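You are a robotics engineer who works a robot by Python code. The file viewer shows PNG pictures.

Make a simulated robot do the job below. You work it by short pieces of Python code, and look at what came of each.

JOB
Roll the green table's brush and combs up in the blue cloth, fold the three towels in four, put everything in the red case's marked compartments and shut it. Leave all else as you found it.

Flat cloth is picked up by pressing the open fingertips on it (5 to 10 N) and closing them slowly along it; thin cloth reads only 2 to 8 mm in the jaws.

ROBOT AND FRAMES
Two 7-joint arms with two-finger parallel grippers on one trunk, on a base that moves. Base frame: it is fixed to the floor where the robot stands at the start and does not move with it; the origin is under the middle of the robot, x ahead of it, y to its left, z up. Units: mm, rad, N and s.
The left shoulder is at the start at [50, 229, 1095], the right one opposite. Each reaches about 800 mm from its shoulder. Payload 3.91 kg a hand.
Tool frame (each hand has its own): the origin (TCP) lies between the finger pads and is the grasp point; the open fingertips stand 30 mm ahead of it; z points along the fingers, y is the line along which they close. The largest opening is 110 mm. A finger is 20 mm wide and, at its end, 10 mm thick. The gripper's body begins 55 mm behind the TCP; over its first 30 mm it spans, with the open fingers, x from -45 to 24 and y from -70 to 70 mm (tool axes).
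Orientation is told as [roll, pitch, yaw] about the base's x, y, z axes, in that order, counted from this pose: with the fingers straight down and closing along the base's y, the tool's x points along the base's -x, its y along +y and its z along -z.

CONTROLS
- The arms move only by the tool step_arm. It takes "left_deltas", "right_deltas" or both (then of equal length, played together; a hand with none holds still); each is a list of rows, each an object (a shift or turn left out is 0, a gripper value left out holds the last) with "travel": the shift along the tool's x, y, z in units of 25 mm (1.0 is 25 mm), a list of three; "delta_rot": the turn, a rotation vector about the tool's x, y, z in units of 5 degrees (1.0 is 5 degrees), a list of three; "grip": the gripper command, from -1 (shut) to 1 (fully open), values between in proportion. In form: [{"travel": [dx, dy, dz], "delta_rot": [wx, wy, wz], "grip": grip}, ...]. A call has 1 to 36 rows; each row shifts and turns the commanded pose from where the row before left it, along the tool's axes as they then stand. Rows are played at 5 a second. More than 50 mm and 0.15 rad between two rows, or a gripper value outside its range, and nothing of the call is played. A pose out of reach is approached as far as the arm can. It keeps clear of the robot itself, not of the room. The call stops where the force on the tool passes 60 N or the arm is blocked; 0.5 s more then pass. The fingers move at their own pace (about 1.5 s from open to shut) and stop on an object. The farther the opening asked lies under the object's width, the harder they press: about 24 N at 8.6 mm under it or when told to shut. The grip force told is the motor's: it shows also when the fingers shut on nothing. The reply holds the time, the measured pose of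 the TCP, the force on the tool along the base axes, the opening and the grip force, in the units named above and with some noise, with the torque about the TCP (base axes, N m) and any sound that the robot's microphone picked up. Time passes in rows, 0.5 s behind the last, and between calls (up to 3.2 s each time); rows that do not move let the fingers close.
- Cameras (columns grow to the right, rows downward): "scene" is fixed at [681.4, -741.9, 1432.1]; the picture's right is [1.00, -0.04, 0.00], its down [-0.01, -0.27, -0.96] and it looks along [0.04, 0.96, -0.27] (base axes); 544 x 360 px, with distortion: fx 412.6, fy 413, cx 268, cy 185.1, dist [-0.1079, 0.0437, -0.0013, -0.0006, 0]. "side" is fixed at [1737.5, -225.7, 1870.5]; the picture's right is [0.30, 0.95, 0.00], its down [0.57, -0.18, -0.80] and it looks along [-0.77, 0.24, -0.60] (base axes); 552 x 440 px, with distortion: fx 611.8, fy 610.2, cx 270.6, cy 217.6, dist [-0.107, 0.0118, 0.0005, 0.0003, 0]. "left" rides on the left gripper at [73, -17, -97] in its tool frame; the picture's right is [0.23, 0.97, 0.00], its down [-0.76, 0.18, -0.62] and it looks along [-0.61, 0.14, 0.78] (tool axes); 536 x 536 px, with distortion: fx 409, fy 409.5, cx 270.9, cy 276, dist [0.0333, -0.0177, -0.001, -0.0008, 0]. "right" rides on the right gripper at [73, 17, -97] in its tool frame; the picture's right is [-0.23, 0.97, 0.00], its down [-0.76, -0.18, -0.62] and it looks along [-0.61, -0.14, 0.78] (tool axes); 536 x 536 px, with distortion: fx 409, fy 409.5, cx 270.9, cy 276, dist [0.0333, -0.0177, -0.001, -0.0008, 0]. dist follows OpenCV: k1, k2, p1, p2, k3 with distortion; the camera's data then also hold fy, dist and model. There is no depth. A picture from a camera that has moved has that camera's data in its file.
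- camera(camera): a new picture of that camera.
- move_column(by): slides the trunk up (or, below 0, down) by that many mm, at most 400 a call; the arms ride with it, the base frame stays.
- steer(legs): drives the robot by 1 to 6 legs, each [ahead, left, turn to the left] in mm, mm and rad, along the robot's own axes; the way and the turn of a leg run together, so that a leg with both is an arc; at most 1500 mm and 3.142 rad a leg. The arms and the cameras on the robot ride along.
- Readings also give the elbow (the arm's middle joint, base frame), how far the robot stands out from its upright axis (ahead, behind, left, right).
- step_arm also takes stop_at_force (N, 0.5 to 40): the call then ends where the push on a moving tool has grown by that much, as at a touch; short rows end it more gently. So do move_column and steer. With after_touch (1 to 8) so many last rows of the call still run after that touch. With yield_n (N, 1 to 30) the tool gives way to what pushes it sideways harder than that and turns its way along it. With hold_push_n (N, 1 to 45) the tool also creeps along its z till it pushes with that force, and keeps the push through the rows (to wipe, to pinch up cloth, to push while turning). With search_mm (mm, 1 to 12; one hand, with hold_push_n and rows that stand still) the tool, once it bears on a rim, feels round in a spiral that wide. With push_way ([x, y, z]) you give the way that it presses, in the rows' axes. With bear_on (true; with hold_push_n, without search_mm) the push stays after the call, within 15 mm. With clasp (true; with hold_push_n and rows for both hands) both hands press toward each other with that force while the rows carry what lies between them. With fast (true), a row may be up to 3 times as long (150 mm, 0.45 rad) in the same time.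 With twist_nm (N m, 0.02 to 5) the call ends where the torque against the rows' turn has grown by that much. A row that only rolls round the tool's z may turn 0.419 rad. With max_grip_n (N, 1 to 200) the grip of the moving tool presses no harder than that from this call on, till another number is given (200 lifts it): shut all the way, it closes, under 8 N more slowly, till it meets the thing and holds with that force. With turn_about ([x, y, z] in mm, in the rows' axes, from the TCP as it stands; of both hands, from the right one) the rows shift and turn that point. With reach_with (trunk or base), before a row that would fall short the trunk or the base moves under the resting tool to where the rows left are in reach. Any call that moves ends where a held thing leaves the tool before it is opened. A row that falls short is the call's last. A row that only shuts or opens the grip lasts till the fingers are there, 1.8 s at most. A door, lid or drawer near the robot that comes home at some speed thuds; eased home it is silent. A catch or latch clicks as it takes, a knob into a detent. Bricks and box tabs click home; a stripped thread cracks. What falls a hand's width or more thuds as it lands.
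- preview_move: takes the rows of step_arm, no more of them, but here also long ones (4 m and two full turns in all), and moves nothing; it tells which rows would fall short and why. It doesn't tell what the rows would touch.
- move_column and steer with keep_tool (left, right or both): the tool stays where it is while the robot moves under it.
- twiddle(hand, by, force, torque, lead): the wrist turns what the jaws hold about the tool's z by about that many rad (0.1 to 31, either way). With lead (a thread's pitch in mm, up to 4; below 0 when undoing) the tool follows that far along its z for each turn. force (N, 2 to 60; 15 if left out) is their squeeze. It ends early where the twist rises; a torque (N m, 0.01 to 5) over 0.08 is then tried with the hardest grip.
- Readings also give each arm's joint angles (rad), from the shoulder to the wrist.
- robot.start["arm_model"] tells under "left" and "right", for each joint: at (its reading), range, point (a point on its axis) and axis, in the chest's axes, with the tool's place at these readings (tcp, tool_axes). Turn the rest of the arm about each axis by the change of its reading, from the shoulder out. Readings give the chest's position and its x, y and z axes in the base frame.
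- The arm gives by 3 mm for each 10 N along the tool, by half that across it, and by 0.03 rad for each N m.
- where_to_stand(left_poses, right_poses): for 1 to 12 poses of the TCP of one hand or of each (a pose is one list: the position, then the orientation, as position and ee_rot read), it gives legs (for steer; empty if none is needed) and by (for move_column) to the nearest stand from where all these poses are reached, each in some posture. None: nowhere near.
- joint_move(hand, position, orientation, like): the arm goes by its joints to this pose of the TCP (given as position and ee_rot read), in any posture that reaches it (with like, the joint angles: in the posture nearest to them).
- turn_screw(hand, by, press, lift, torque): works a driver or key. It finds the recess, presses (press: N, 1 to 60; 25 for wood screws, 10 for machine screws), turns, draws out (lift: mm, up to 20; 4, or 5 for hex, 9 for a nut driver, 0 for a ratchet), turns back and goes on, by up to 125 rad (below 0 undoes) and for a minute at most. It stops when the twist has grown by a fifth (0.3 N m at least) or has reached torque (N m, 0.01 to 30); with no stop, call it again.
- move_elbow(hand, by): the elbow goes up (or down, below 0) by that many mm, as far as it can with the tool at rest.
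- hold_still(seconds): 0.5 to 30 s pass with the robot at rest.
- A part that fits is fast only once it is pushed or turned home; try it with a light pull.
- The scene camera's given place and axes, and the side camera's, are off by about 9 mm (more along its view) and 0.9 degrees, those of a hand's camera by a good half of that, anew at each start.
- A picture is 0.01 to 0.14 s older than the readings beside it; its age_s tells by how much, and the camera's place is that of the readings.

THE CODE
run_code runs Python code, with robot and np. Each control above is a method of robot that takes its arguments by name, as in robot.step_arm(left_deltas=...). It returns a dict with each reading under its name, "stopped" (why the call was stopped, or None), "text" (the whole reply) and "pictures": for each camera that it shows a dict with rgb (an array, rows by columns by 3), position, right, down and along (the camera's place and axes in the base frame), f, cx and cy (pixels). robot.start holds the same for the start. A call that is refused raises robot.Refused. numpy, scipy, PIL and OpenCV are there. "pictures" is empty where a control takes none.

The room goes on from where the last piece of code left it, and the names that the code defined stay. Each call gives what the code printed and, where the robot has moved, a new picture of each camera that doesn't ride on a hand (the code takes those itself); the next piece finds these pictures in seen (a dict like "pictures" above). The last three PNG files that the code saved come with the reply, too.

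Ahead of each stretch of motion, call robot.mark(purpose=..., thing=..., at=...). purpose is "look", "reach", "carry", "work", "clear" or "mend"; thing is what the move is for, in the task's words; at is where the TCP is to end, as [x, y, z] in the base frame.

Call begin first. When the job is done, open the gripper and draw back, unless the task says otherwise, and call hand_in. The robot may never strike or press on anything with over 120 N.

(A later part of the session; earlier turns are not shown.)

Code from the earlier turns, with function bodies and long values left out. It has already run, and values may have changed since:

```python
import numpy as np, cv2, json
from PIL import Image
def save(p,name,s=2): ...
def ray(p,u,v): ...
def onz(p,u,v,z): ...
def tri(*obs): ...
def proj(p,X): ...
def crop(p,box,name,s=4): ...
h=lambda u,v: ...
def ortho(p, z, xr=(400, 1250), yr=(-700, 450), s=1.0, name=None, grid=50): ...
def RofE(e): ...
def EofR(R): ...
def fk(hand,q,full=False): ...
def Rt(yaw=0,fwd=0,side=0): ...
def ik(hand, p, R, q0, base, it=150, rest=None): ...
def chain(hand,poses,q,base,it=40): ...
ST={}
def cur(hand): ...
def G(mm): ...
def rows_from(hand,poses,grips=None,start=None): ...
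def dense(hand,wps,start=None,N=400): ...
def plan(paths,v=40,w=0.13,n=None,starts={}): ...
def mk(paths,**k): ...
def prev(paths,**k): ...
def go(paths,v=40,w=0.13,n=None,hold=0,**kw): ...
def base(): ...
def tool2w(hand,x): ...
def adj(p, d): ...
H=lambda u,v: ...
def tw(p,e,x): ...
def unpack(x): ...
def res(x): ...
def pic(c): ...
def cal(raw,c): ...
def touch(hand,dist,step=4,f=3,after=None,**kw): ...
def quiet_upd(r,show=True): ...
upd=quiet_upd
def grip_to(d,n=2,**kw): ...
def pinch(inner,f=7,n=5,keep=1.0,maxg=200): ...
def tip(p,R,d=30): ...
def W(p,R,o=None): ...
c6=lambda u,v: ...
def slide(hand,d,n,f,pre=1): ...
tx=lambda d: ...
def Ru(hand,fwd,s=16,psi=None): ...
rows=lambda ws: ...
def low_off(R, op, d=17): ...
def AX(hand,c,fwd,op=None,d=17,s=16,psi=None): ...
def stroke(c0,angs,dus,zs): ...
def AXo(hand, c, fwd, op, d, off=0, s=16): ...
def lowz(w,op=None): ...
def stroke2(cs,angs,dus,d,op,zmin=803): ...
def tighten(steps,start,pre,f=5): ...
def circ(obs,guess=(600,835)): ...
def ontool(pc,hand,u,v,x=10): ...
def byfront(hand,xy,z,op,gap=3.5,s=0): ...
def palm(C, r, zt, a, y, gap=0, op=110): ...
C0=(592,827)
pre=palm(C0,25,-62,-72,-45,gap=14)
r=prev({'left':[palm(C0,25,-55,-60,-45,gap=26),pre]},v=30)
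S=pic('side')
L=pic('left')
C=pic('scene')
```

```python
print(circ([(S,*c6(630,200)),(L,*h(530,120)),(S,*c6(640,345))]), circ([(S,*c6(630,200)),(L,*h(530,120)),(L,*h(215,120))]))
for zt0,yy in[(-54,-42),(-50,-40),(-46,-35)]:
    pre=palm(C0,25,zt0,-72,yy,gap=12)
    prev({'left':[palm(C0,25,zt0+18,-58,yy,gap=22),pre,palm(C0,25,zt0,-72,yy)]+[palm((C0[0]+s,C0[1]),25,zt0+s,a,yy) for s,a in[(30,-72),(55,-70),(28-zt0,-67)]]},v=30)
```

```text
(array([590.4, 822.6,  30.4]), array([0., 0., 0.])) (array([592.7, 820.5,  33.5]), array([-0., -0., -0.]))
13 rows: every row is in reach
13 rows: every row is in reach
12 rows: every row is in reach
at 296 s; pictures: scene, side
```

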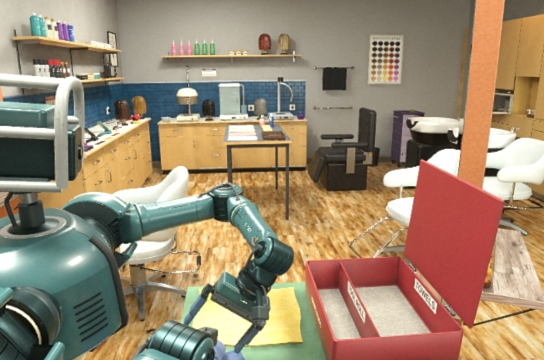

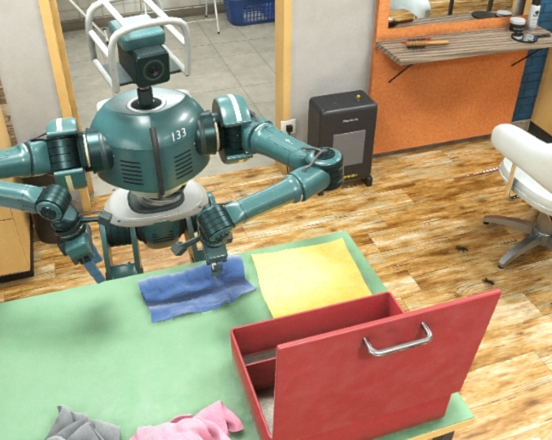

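```python
C0=(585,826);zt0=-52;yy=-42
pre=palm(C0,24,zt0,-72,yy,gap=9)
go({'left':[palm(C0,24,zt0+18,-58,yy,gap=22),pre]},v=30)
p,Rr=cur('left');sy=np.sign(-Rr[2,1]);print(sy)
upd(robot.step_arm(left_deltas=[{'travel':[0,sy*3/25,0]} for _ in range(8)],stop_at_force=2.5))
S=pic('side'); L=pic('left');C=pic('scene')
crop(S,(100,230,260,380),'s6.png',6); save(L,'l.png',2);crop(C,(150,270,290,360),'c6.png',8)
print('gap',(cur('left')[0]-palm(C0,24,zt0,-72,yy)[0])@(-sy*Rr[:,1]))
```

```text
t 297.7 stopped: None base [297.0, -116.7, -0.008] chest z 1096.8
  left [504.7, -42.1, 907.8] [72.2 -0.1 90.2] F [0.3, -3.9, -2.1] open 110.0 grip 0.1 q [ 1.33  0.52 -1.72  1.88 -0.62  1.66 -0.22]
  right [601.6, -308.7, 943.5] [  0.  16. -90.] F [0.0, -0.5, -0.1] open 62.4 grip 0.2 q [ 2.14  1.18 -2.07  2.41 -1.28  1.18 -0.44]
  miss left [ 1.  -0.1 -0.1]
-1.0
t 299.4 stopped: stopped in row 6 (left hand): the force on the tool changed by as much as was asked; the commanded pose now lies on the row's line, as far along as the tool got base [297.0, -116.7, -0.008] chest z 1096.7
  left [507.5, -42.5, 896.3] [71.9 -0.1 90.1] F [0.3, -3.9, -0.7] open 109.8 grip 0.0 q [ 1.31  0.51 -1.73  1.85 -0.65  1.66 -0.24]
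  right [601.4, -308.7, 943.4] [  0.   16.  -90.1] F [-0.1, -0.5, -0.2] open 62.4 grip 0.1 q [ 2.14  1.18 -2.07  2.41 -1.28  1.18 -0.44]
gap -3.1903791595607824
at 299 s; pictures: scene, side, s6.png, l.png, c6.png
```

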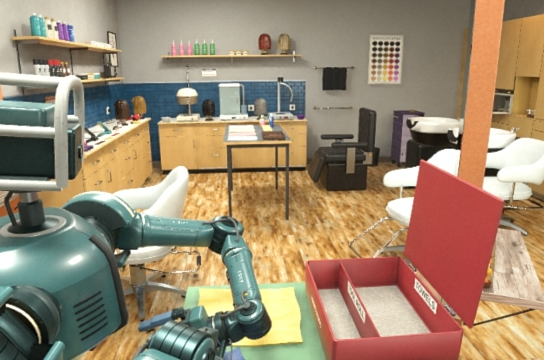

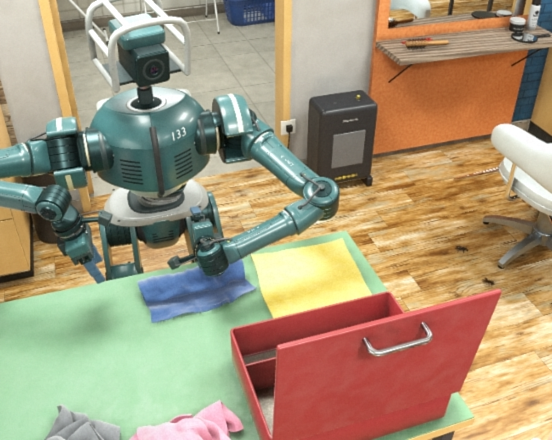

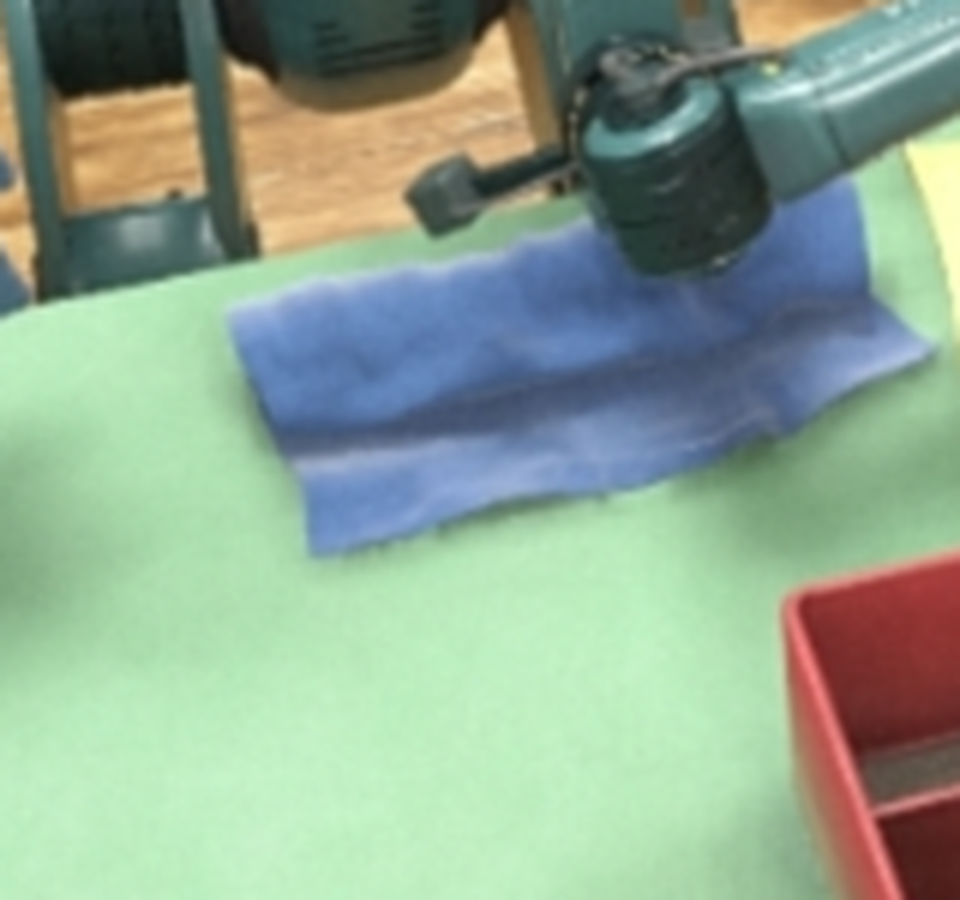

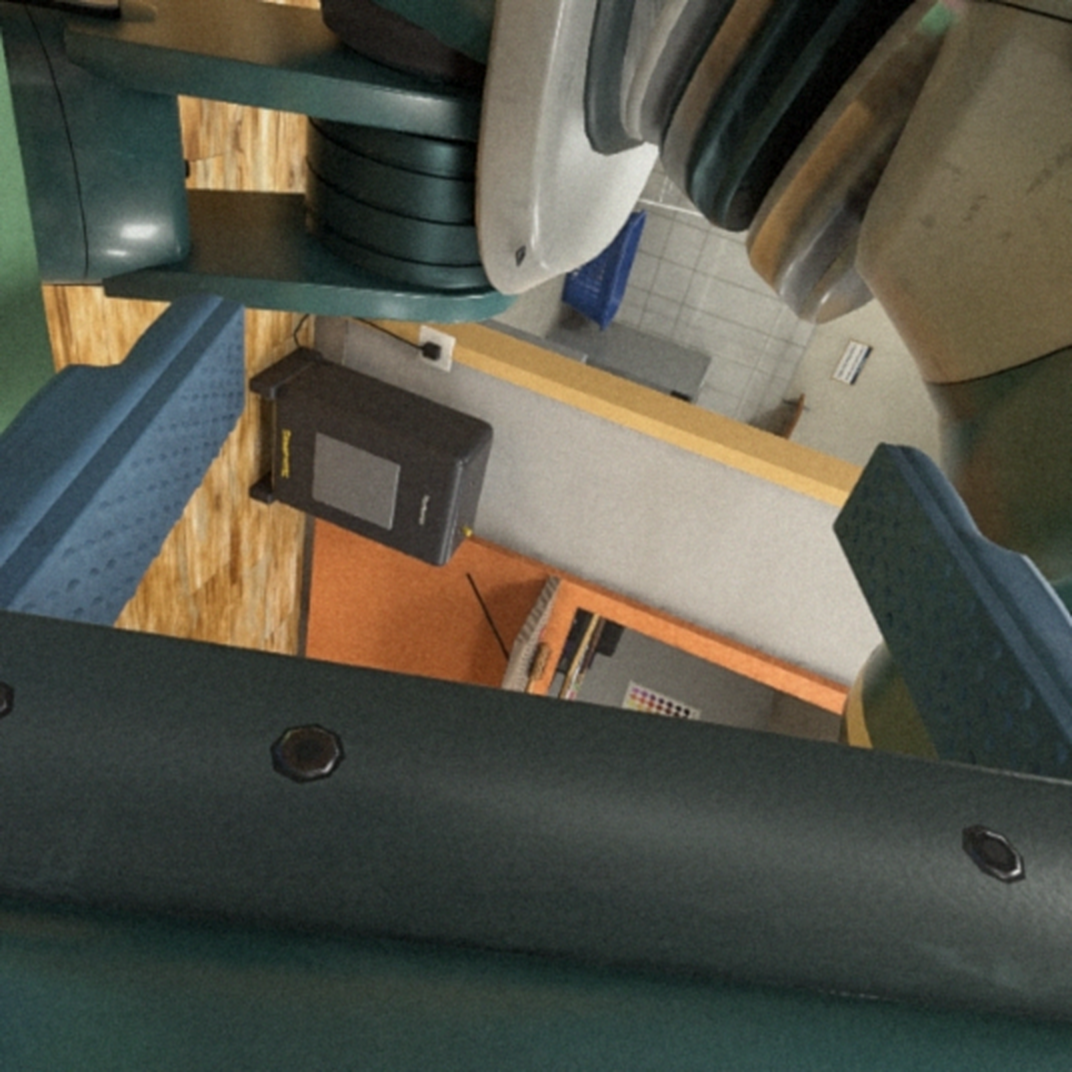

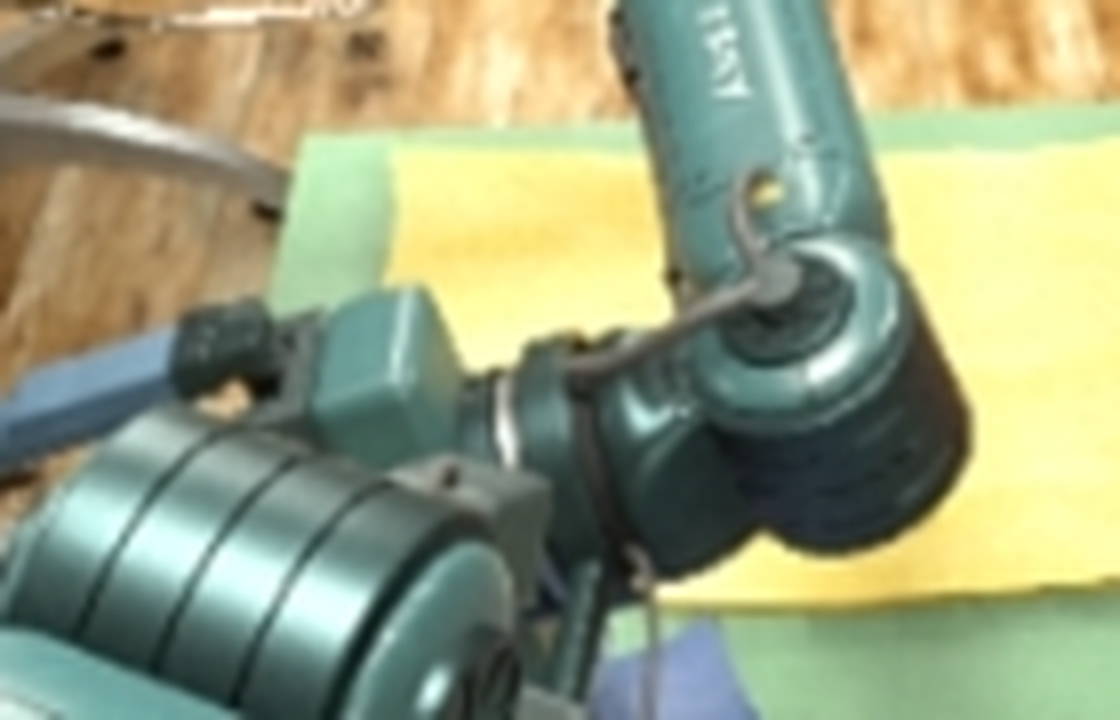

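```python
def tiltof(s): return float(np.interp(s,[0,35,60,82],[-72,-72,-70,-67]))
def palmroll(s0,s1,ds=3,pre=2,f=4.5):
    ss=np.linspace(s0,s1,int(round((s1-s0)/ds))+1)
    seq=[palm((C0[0]+s,C0[1]),24,zt0+s,tiltof(s),yy)[:2] for s in ss]
    rows=[{} for _ in range(pre)]+rows_from('left',seq[1:],start=seq[0])
    r=upd(robot.step_arm(left_deltas=rows,hold_push_n=f,push_way=[0,-1,0]))
    print('off plan',(cur('left')[0]-seq[-1][0]).round(1));return r
robot.mark(purpose='work',thing='roll the brush and combs up in the blue cloth',at=palm((C0[0]+80,C0[1]),24,zt0+80,-67,yy)[0].round().tolist())
palmroll(0,36)
S=pic('side'); L=pic('left');C=pic('scene')
crop(S,(100,230,260,380),'s6.png',6); save(L,'l.png',2);crop(C,(150,270,290,360),'c6.png',8)
```

```text
t 302.5 stopped: None base [297.0, -116.7, -0.008] chest z 1096.9
  left [582.1, -42.2, 895.3] [71.9 -0.1 90.1] F [-1.4, -3.3, 3.9] open 108.6 grip 0.1 q [ 1.33  0.42 -1.69  1.55 -0.64  1.87 -0.35]
  right [601.2, -308.7, 943.6] [  0.  16. -90.] F [0.0, -0.6, -0.2] open 62.4 grip 0.0 q [ 2.14  1.18 -2.07  2.41 -1.28  1.18 -0.44]
off plan [  5.   -0.2 -13.5]
at 302 s; pictures: scene, side, s6.png, l.png, c6.png
```

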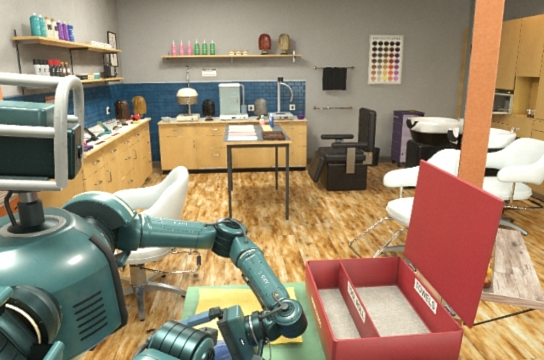

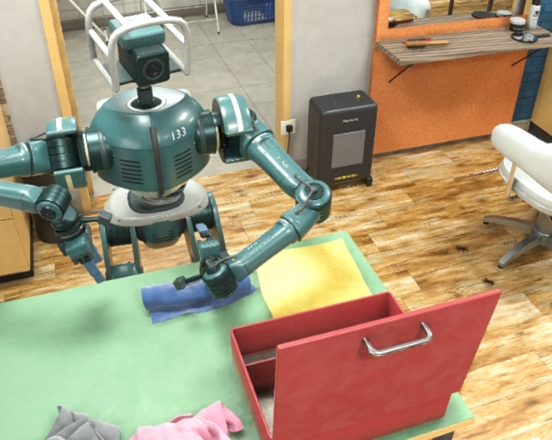

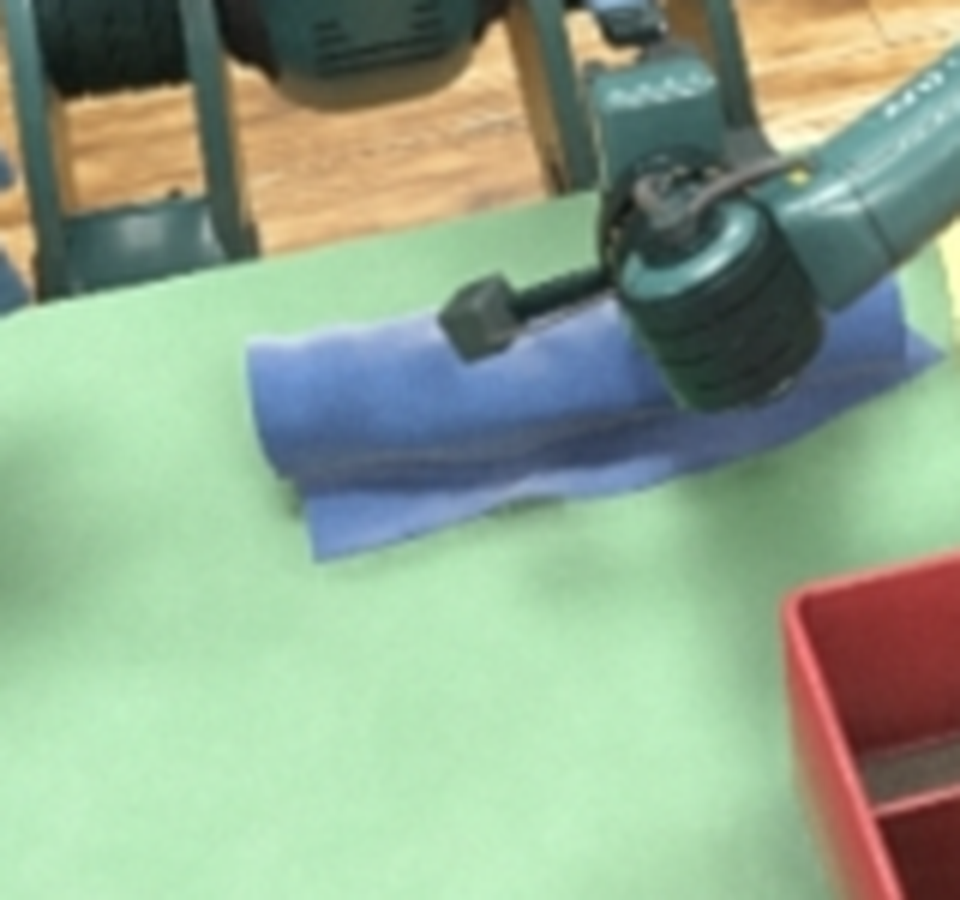

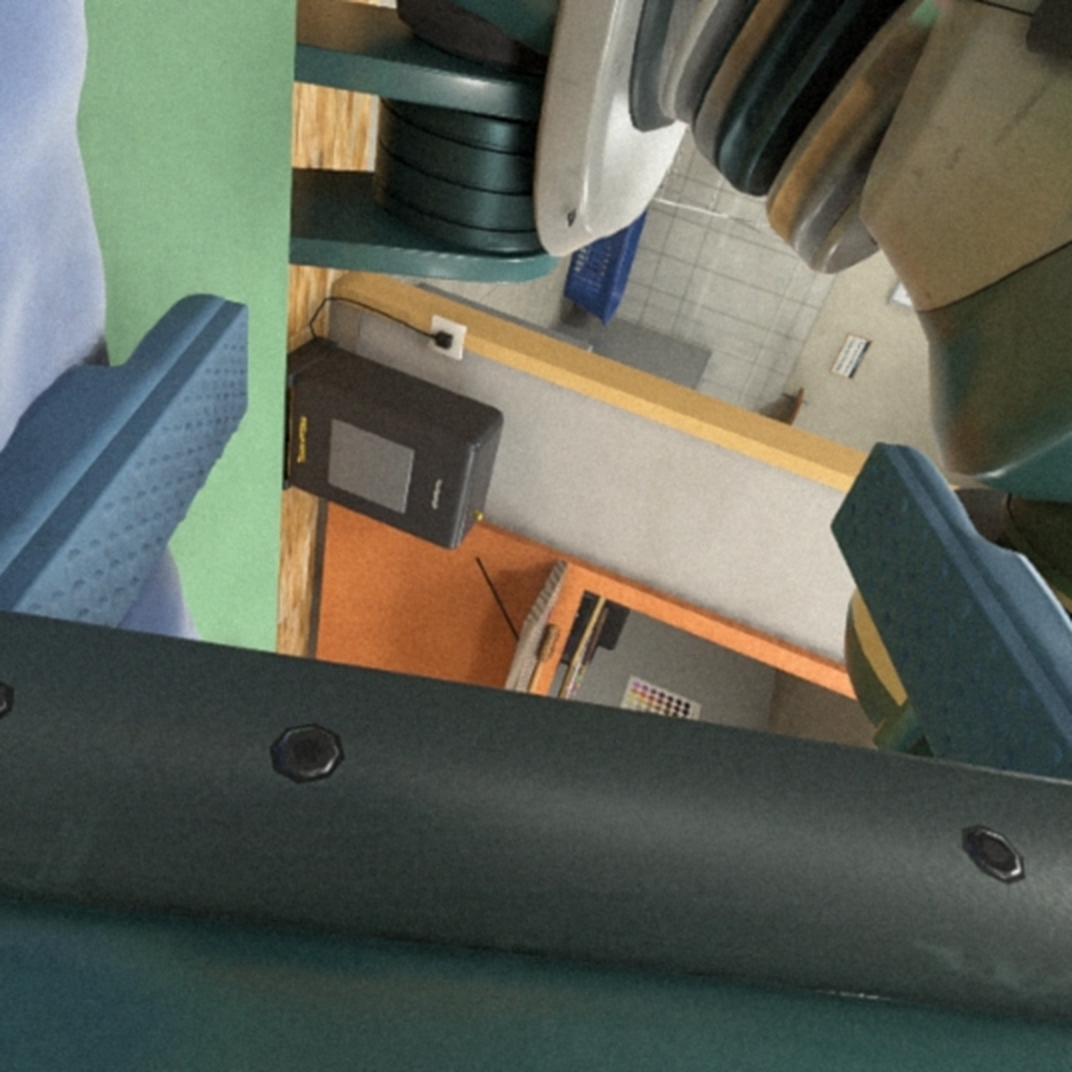

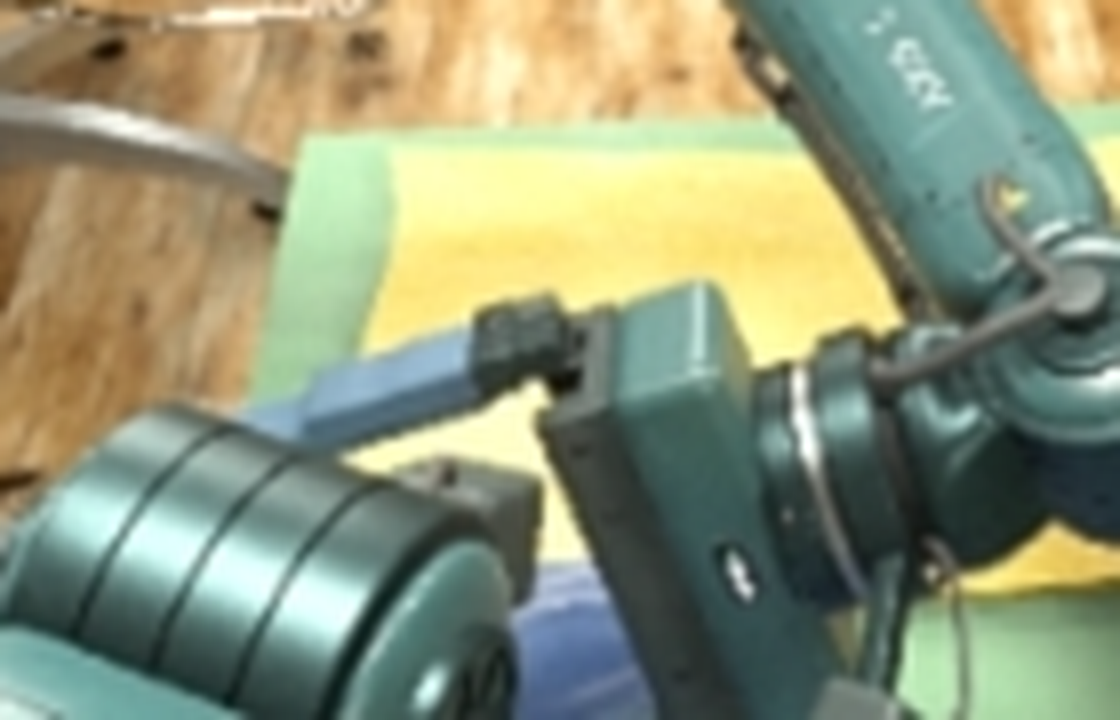

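```python
print('S tail',[onz(S,*c6(u,v),802).round().tolist() for u,v in[(318,562),(470,518),(650,487),(790,442),(945,355)]])
print('S rear',[onz(S,*c6(u,v),846).round().tolist() for u,v in[(250,342),(400,320),(570,310),(895,280)]])
print('S nose',[onz(S,*c6(u,v),812).round().tolist() for u,v in[(285,472),(400,460),(560,432),(670,412),(900,360)]])
print('L rear',[onz(L,*h(u,v),836).round().tolist() for u,v in[(88,10),(78,130),(103,300),(170,550),(195,635)]])
p,Rr=cur('left');n=-Rr[:,1];face=p+n*68.3
for r_ in(19.5,21):
  for zc in(820.5,823):
    xc=(face@n+r_-n[2]*zc)/n[0];print(r_,zc,round(xc),'zt',round((np.array([xc,yy,zc])-p)@Rr[:,2]))
```

```text
S tail [[697.0, -205.0, 802.0], [691.0, -143.0, 802.0], [695.0, -70.0, 802.0], [687.0, -10.0, 802.0], [657.0, 65.0, 802.0]]
S rear [[611.0, -214.0, 846.0], [616.0, -153.0, 846.0], [630.0, -86.0, 846.0], [653.0, 46.0, 846.0]]
S nose [[654.0, -211.0, 812.0], [661.0, -165.0, 812.0], [664.0, -100.0, 812.0], [666.0, -54.0, 812.0], [664.0, 44.0, 812.0]]
L rear [[599.0, -91.0, 836.0], [602.0, -80.0, 836.0], [601.0, -61.0, 836.0], [592.0, -16.0, 836.0], [587.0, 8.0, 836.0]]
19.5 820.5 636 zt -28
19.5 823 643 zt -36
21 820.5 640 zt -32
21 823 648 zt -40
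at 302 s; pictures: none, as the robot has not moved
```

```python
palmroll(36,78,pre=1)
S=pic('side'); L=pic('left');C=pic('scene')
crop(S,(100,230,260,380),'s6.png',6); save(L,'l.png',2);crop(C,(150,270,290,360),'c6.png',8)
```

```text
t 306.0 stopped: None base [297.0, -116.7, -0.008] chest z 1096.7
  left [658.5, -42.2, 904.8] [67.6 -0.1 90. ] F [0.1, -3.4, -1.0] open 109.8 grip 0.0 q [ 1.41  0.3  -1.71  1.22 -0.66  2.03 -0.49]
  right [601.4, -308.6, 943.6] [  0.  16. -90.] F [-0.2, -0.6, -0.2] open 62.4 grip 0.0 q [ 2.14  1.18 -2.07  2.41 -1.28  1.18 -0.44]
off plan [  5.5  -0.2 -13.4]
at 306 s; pictures: scene, side, s6.png, l.png, c6.png
```

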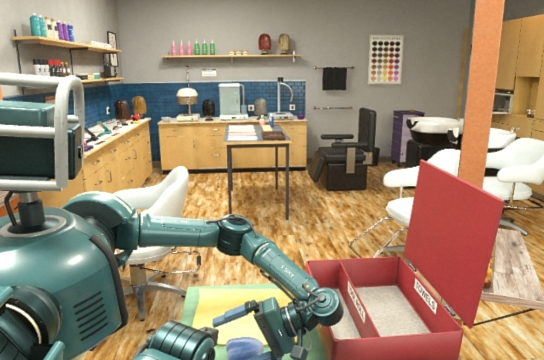

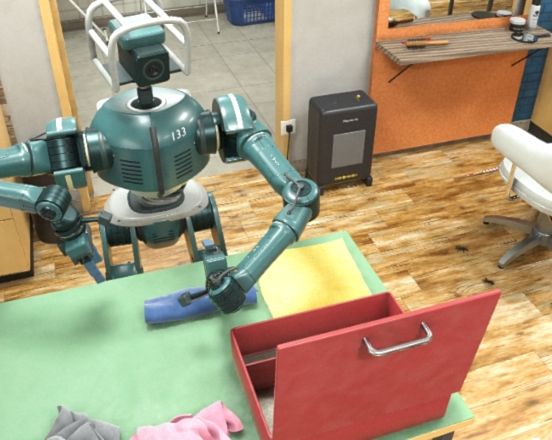

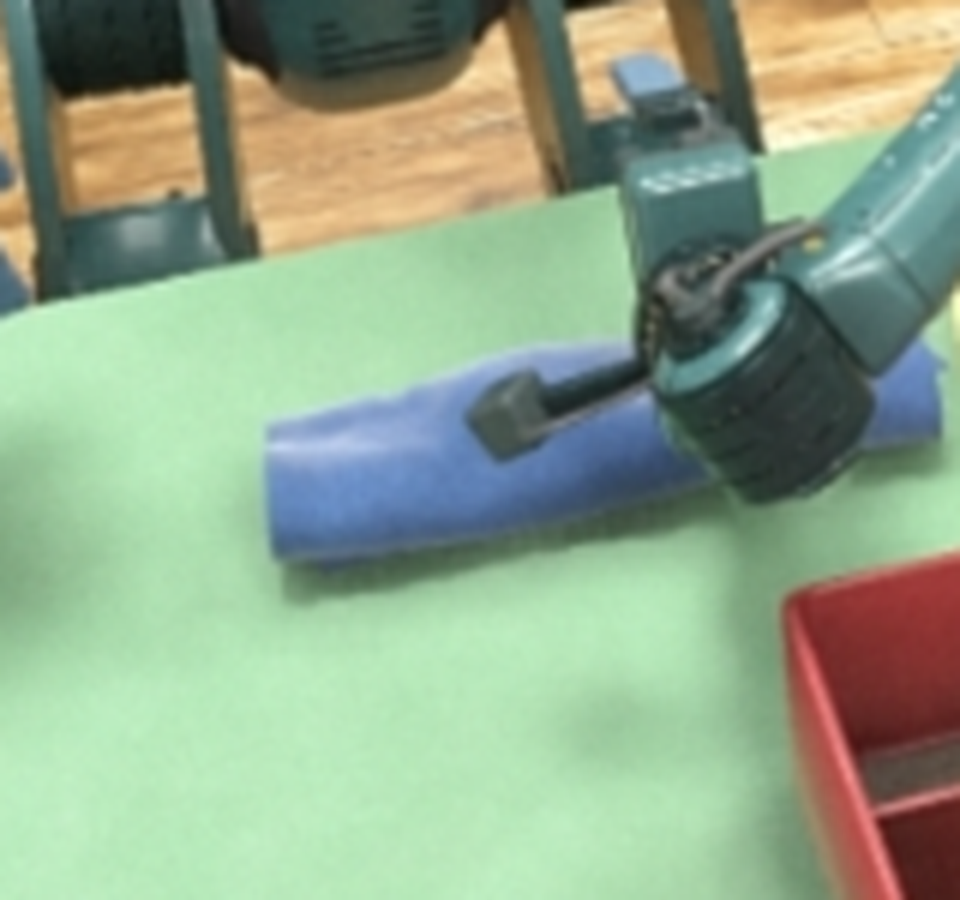

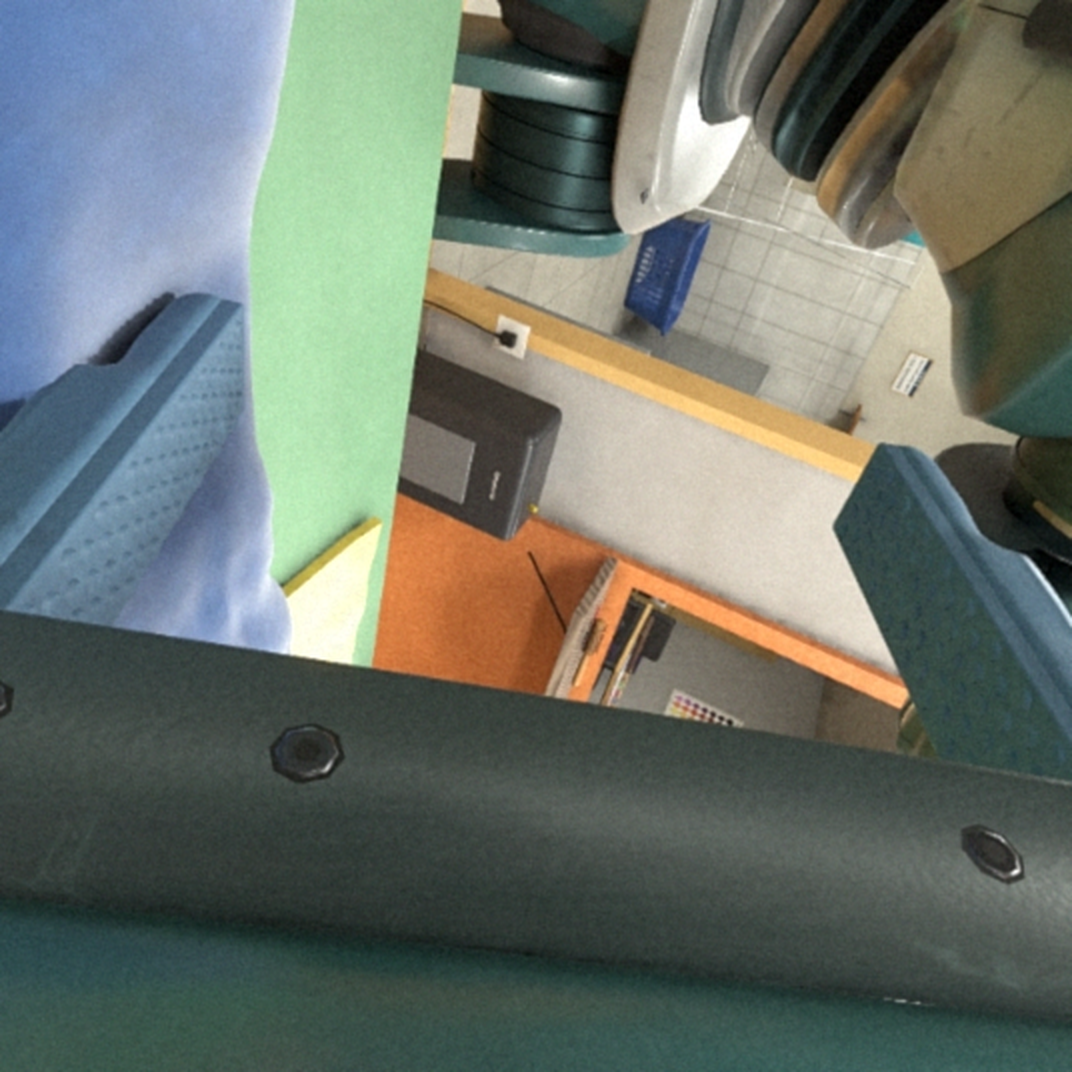

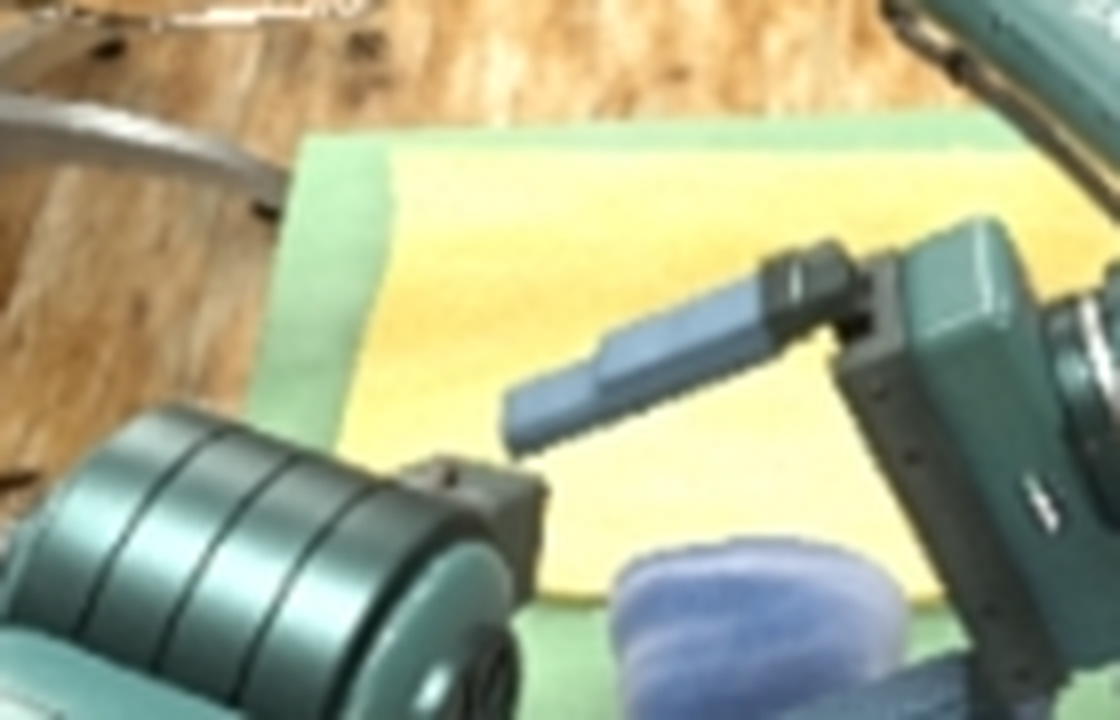

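```python
for z in(812,825,838):
    print(z,'S rear',[onz(S,*c6(u,v),z).round().tolist() for u,v in[(268,425),(420,383),(530,347),(625,343),(925,345)]])
    print(z,'L rear',[onz(L,*h(u,v),z).round().tolist() for u,v in[(296,10),(252,230),(255,430),(272,560),(290,640)]])
print('S front',[onz(S,*c6(u,v),812).round().tolist() for u,v in[(275,558),(450,540),(700,483),(940,437)]])
print('scene end',[onz(C,150+u/8,270+v/8,830).round().tolist() for u,v in[(612,600),(750,540),(905,620)]])
```

```text
812 S rear [[625.0, -213.0, 812.0], [619.0, -149.0, 812.0], [611.0, -102.0, 812.0], [620.0, -63.0, 812.0], [659.0, 56.0, 812.0]]
812 L rear [[596.0, -83.0, 812.0], [608.0, -43.0, 812.0], [606.0, 6.0, 812.0], [597.0, 55.0, 812.0], [586.0, 98.0, 812.0]]
825 S rear [[639.0, -214.0, 825.0], [633.0, -150.0, 825.0], [625.0, -103.0, 825.0], [634.0, -65.0, 825.0], [672.0, 53.0, 825.0]]
825 L rear [[614.0, -86.0, 825.0], [625.0, -51.0, 825.0], [623.0, -7.0, 825.0], [616.0, 36.0, 825.0], [605.0, 74.0, 825.0]]
838 S rear [[652.0, -214.0, 838.0], [646.0, -151.0, 838.0], [639.0, -105.0, 838.0], [648.0, -67.0, 838.0], [685.0, 49.0, 838.0]]
838 L rear [[632.0, -89.0, 838.0], [642.0, -59.0, 838.0], [641.0, -21.0, 838.0], [634.0, 16.0, 838.0], [625.0, 50.0, 838.0]]
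S front [[700.0, -221.0, 812.0], [710.0, -153.0, 812.0], [709.0, -52.0, 812.0], [713.0, 47.0, 812.0]]
scene end [[628.0, 38.0, 830.0], [668.0, 64.0, 830.0], [711.0, 25.0, 830.0]]
at 306 s; pictures: none, as the robot has not moved
```

```python
p,Rr=cur('left')
Rlook=Ru('right',0,76)
Pm={'left':[(p+[-2,0,22],Rr,None),(p+[-10,25,60],Ru('left',-45,0),70),W((660,60,930),Ru('left',-10,0),54)],
    'right':[(cur('right')[0]+[5,-10,0],Ru('right',0,22),None),(np.array([635,-365,915.]),Ru('right',0,50),None),(np.array([660,-385,878.]),Rlook,None)]}
r=prev(Pm,v=30)
if 'every row is in reach' in r['text']:
    robot.mark(purpose='look',thing='end of the blue cloth roll',at=[660,-385,878])
    go(Pm,v=30)
S=pic('side'); R=pic('right')
crop(S,(100,230,260,380),'s6.png',6); save(R,'r.png',2)
```

```text
11 rows: every row is in reach
t 308.7 stopped: None base [297.0, -116.7, -0.008] chest z 1095.8
  left [665.1, 60.5, 960.0] [10.   0.4 90. ] F [-0.1, -0.7, -0.7] open 53.8 grip 0.0 q [ 1.82  0.85 -1.7   2.03 -1.23  1.62 -0.4 ]
  right [660.0, -385.5, 878.2] [  1.1  76.  -89.1] F [0.0, -0.8, -0.6] open 62.4 grip 0.1 q [ 1.59  1.39 -2.16  1.76 -0.12  1.11 -2.09]
  miss left [-0.1  0.5  0.5]
  miss right [ 0.  -0.5  0.2]
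at 309 s; pictures: scene, side, s6.png, r.png
```

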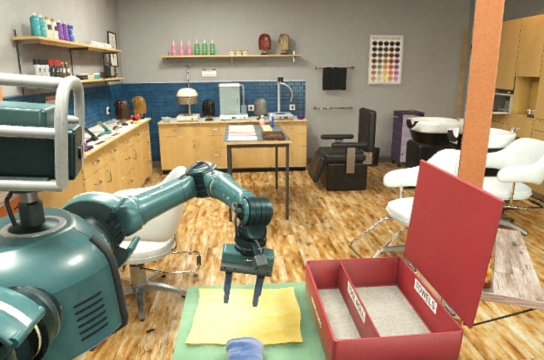

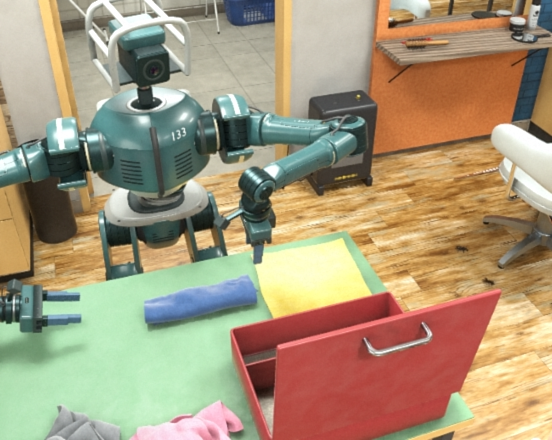

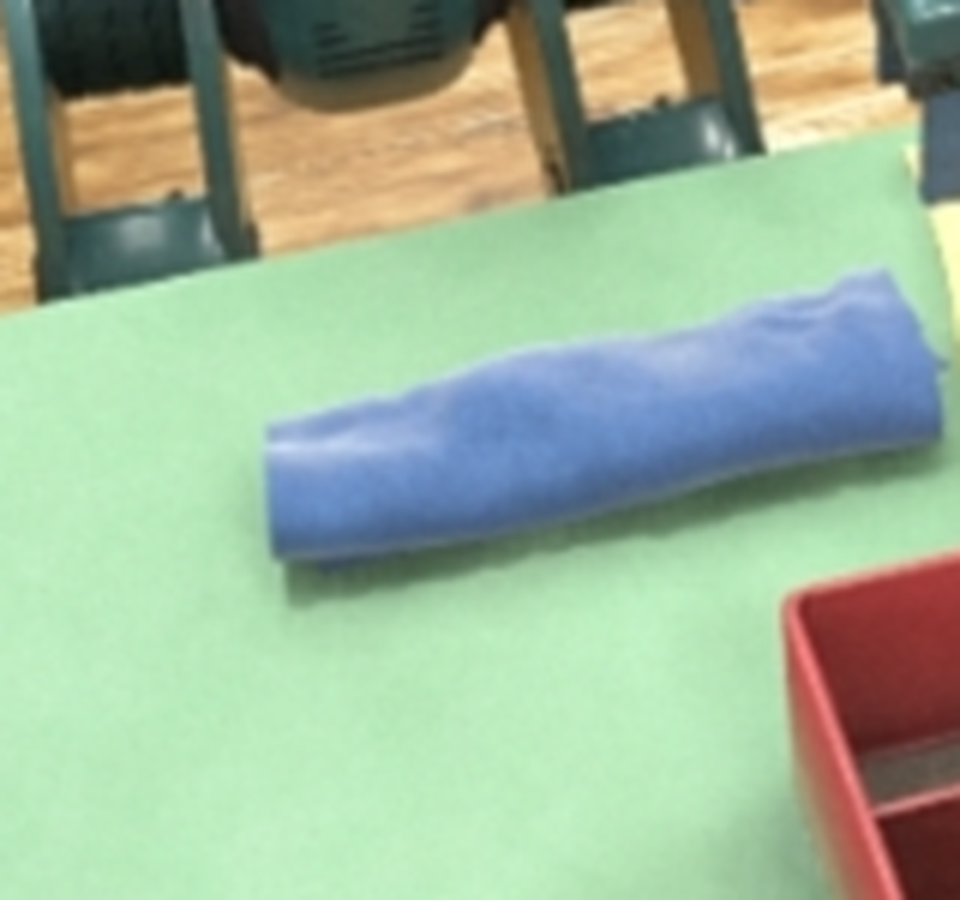

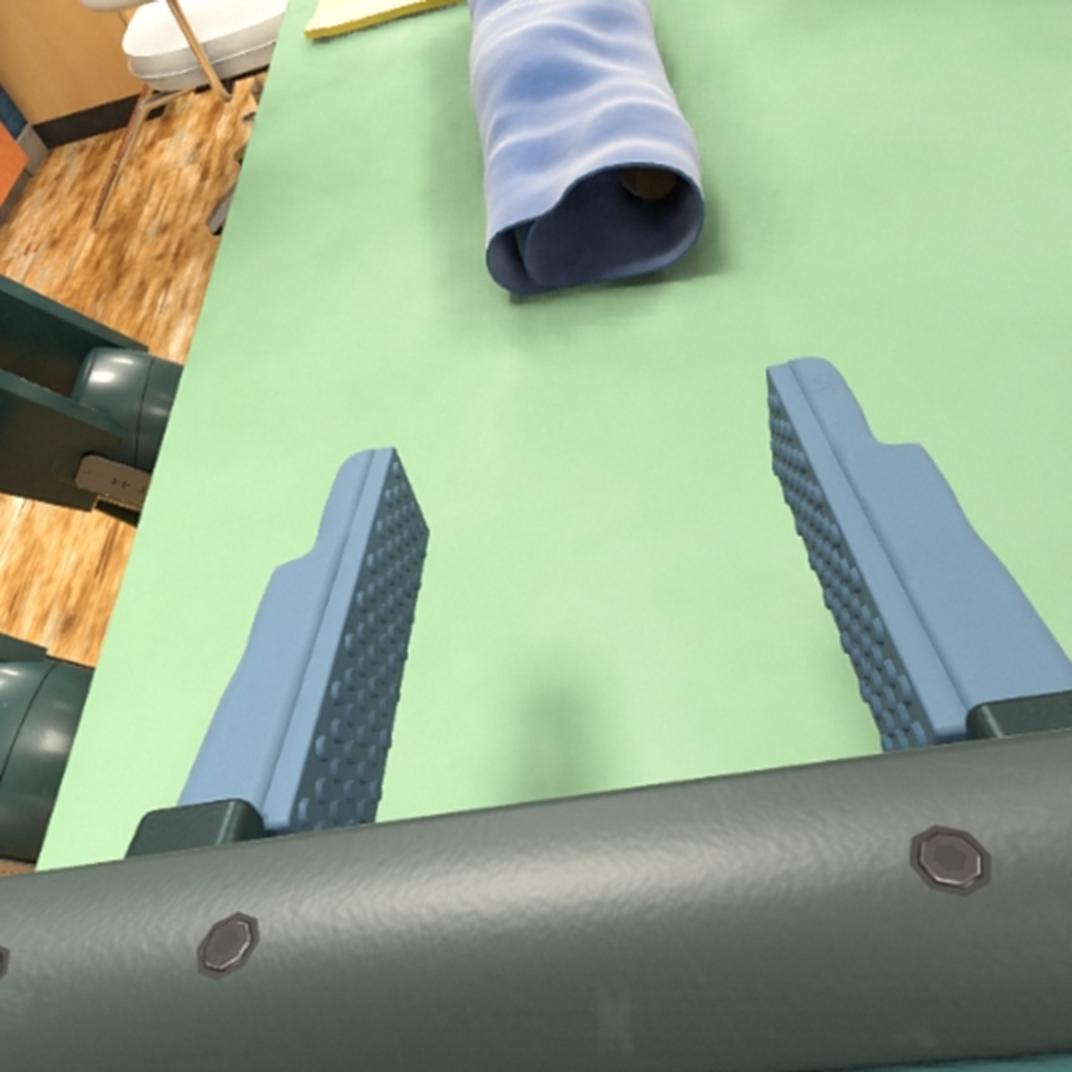

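```python
ims=[pic('right')['rgb'].astype(float) for _ in range(6)]
m=np.mean(ims,0)[60:170,225:375]
m=(np.clip(m/255,0,1)**0.5*255).astype(np.uint8)
Image.fromarray(m).resize((150*8,110*8),Image.LANCZOS).save('end.png')
def ony(p,u,v,y):
    o,d=ray(p,u,v);return (o+d*(y-o[1])/d[1]).round()
print([ony(R,*h(u,v),-216).tolist() for u,v in[(488,255),(520,295),(640,165),(704,210),(660,272),(525,250),(565,195)]])
```

```text
[[632.0, -216.0, 826.0], [638.0, -216.0, 809.0], [684.0, -216.0, 843.0], [701.0, -216.0, 824.0], [686.0, -216.0, 806.0], [644.0, -216.0, 825.0], [660.0, -216.0, 840.0]]
at 309 s; pictures: end.png
```

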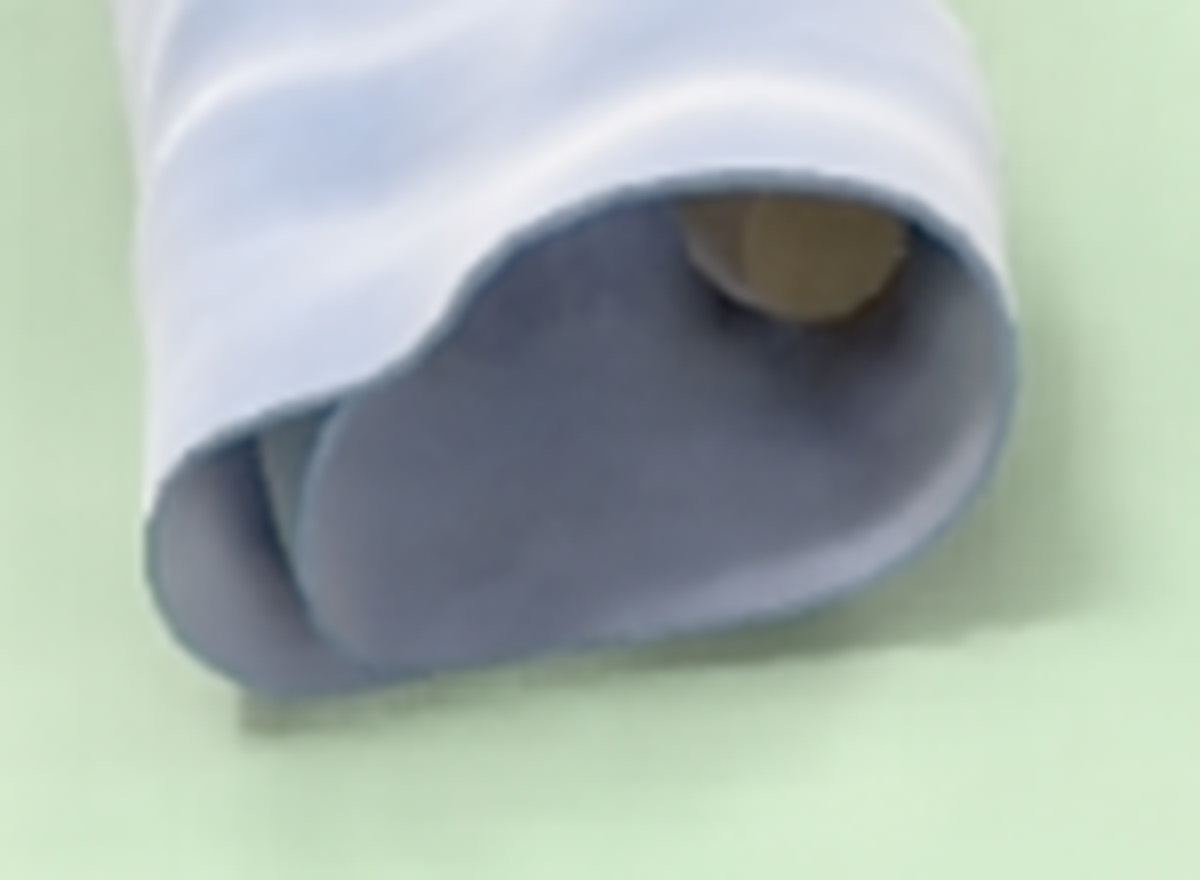

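```python
S=pic('side');C=pic('scene');L=pic('left')
ortho(C,802,(480,880),(30,400),2.4,'o1.png');ortho(S,802,(480,880),(30,400),2.4,'o2.png');save(L,'l.png',2)
def chk(hand,ws,b,q=None):
    q=np.array(ST[hand+'_joint angles']) if q is None else q
    for w in ws:
        q,e,ea,el=ik(hand,w[0],w[1],q,b);print(' ',hand,np.round(w[0]),q.round(2),round(e,1),round(ea,1))
    return q
for b in[(170,210,0,1060),(185,210,0,1060)]:
  print(b)
  for hh,sg in(('left',1),('right',-1)):
    ws=[W((b[0]+400,210+sg*100,930),Rt(sg*45,8)),W((b[0]+400,210+sg*100,930),Rt(0,8)),W((808,210+sg*92,803),Rt(0,8)),W((808,210+sg*70,803),Rt(0,8)),W((670,210+sg*70,920),Rt(0,30)),W((540,210+sg*70,820),Rt(0,50))]
    chk(hh,ws,b)
```

```text
(170, 210, 0, 1060)
  left [566. 310. 960.] [ 1.98  0.61 -1.73  2.03 -1.37  1.48 -0.96] 0.0 0.0
  left [566. 310. 960.] [ 1.97  0.61 -1.72  2.03 -1.38  1.48 -1.75] 0.0 0.0
  left [804. 302. 833.] [ 1.54  0.16 -1.66  0.82 -1.61  1.37 -2.47] 0.0 0.0
  left [804. 280. 833.] [ 1.54  0.1  -1.66  0.76 -1.62  1.37 -2.46] 0.0 0.0
  left [655. 280. 946.] [ 1.9   0.5  -1.77  1.94 -1.84  1.36 -1.66] 0.0 0.0
  left [517. 280. 839.] [ 1.91  0.13 -2.27  2.46 -2.47  1.59 -0.62] 0.0 0.0
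  right [566. 110. 960.] [ 1.98  0.61 -1.73  2.03 -1.37  1.48 -0.96] 0.0 0.0
  right [566. 110. 960.] [ 1.97  0.61 -1.72  2.03 -1.38  1.48 -1.75] 0.0 0.0
  right [804. 118. 833.] [ 1.54  0.16 -1.66  0.82 -1.61  1.37 -2.47] 0.0 0.0
  right [804. 140. 833.] [ 1.54  0.1  -1.66  0.76 -1.62  1.37 -2.46] 0.0 0.0
  right [655. 140. 946.] [ 1.9   0.5  -1.77  1.94 -1.84  1.36 -1.66] 0.0 0.0
  right [517. 140. 839.] [ 1.91  0.13 -2.26  2.46 -2.47  1.59 -0.62] 0.0 0.0
(185, 210, 0, 1060)
  left [581. 310. 960.] [ 1.98  0.61 -1.73  2.03 -1.37  1.48 -0.96] 0.0 0.0
  left [581. 310. 960.] [ 1.97  0.61 -1.72  2.03 -1.38  1.48 -1.75] 0.0 0.0
  left [804. 302. 833.] [ 1.55  0.22 -1.68  0.95 -1.62  1.36 -2.4 ] 0.0 0.0
  left [804. 280. 833.] [ 1.55  0.16 -1.68  0.9  -1.62  1.37 -2.38] 0.0 0.0
  left [655. 280. 946.] [ 1.91  0.51 -1.77  1.99 -1.84  1.37 -1.61] 0.0 0.0
  left [517. 280. 839.] [ 1.94  0.06 -2.28  2.5  -2.44  1.6  -0.53] 0.0 0.0
  right [581. 110. 960.] [ 1.98  0.61 -1.73  2.03 -1.37  1.48 -0.96] 0.0 0.0
  right [581. 110. 960.] [ 1.97  0.61 -1.72  2.03 -1.38  1.48 -1.75] 0.0 0.0
  right [804. 118. 833.] [ 1.55  0.22 -1.68  0.95 -1.62  1.36 -2.4 ] 0.0 0.0
  right [804. 140. 833.] [ 1.55  0.16 -1.68  0.9  -1.62  1.37 -2.38] 0.0 0.0
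  right [655. 140. 946.] [ 1.91  0.51 -1.77  1.99 -1.84  1.37 -1.61] 0.0 0.0
  right [517. 140. 839.] [ 1.94  0.06 -2.28  2.5  -2.44  1.6  -0.53] 0.0 0.0
at 309 s; pictures: o1.png, o2.png, l.png
```

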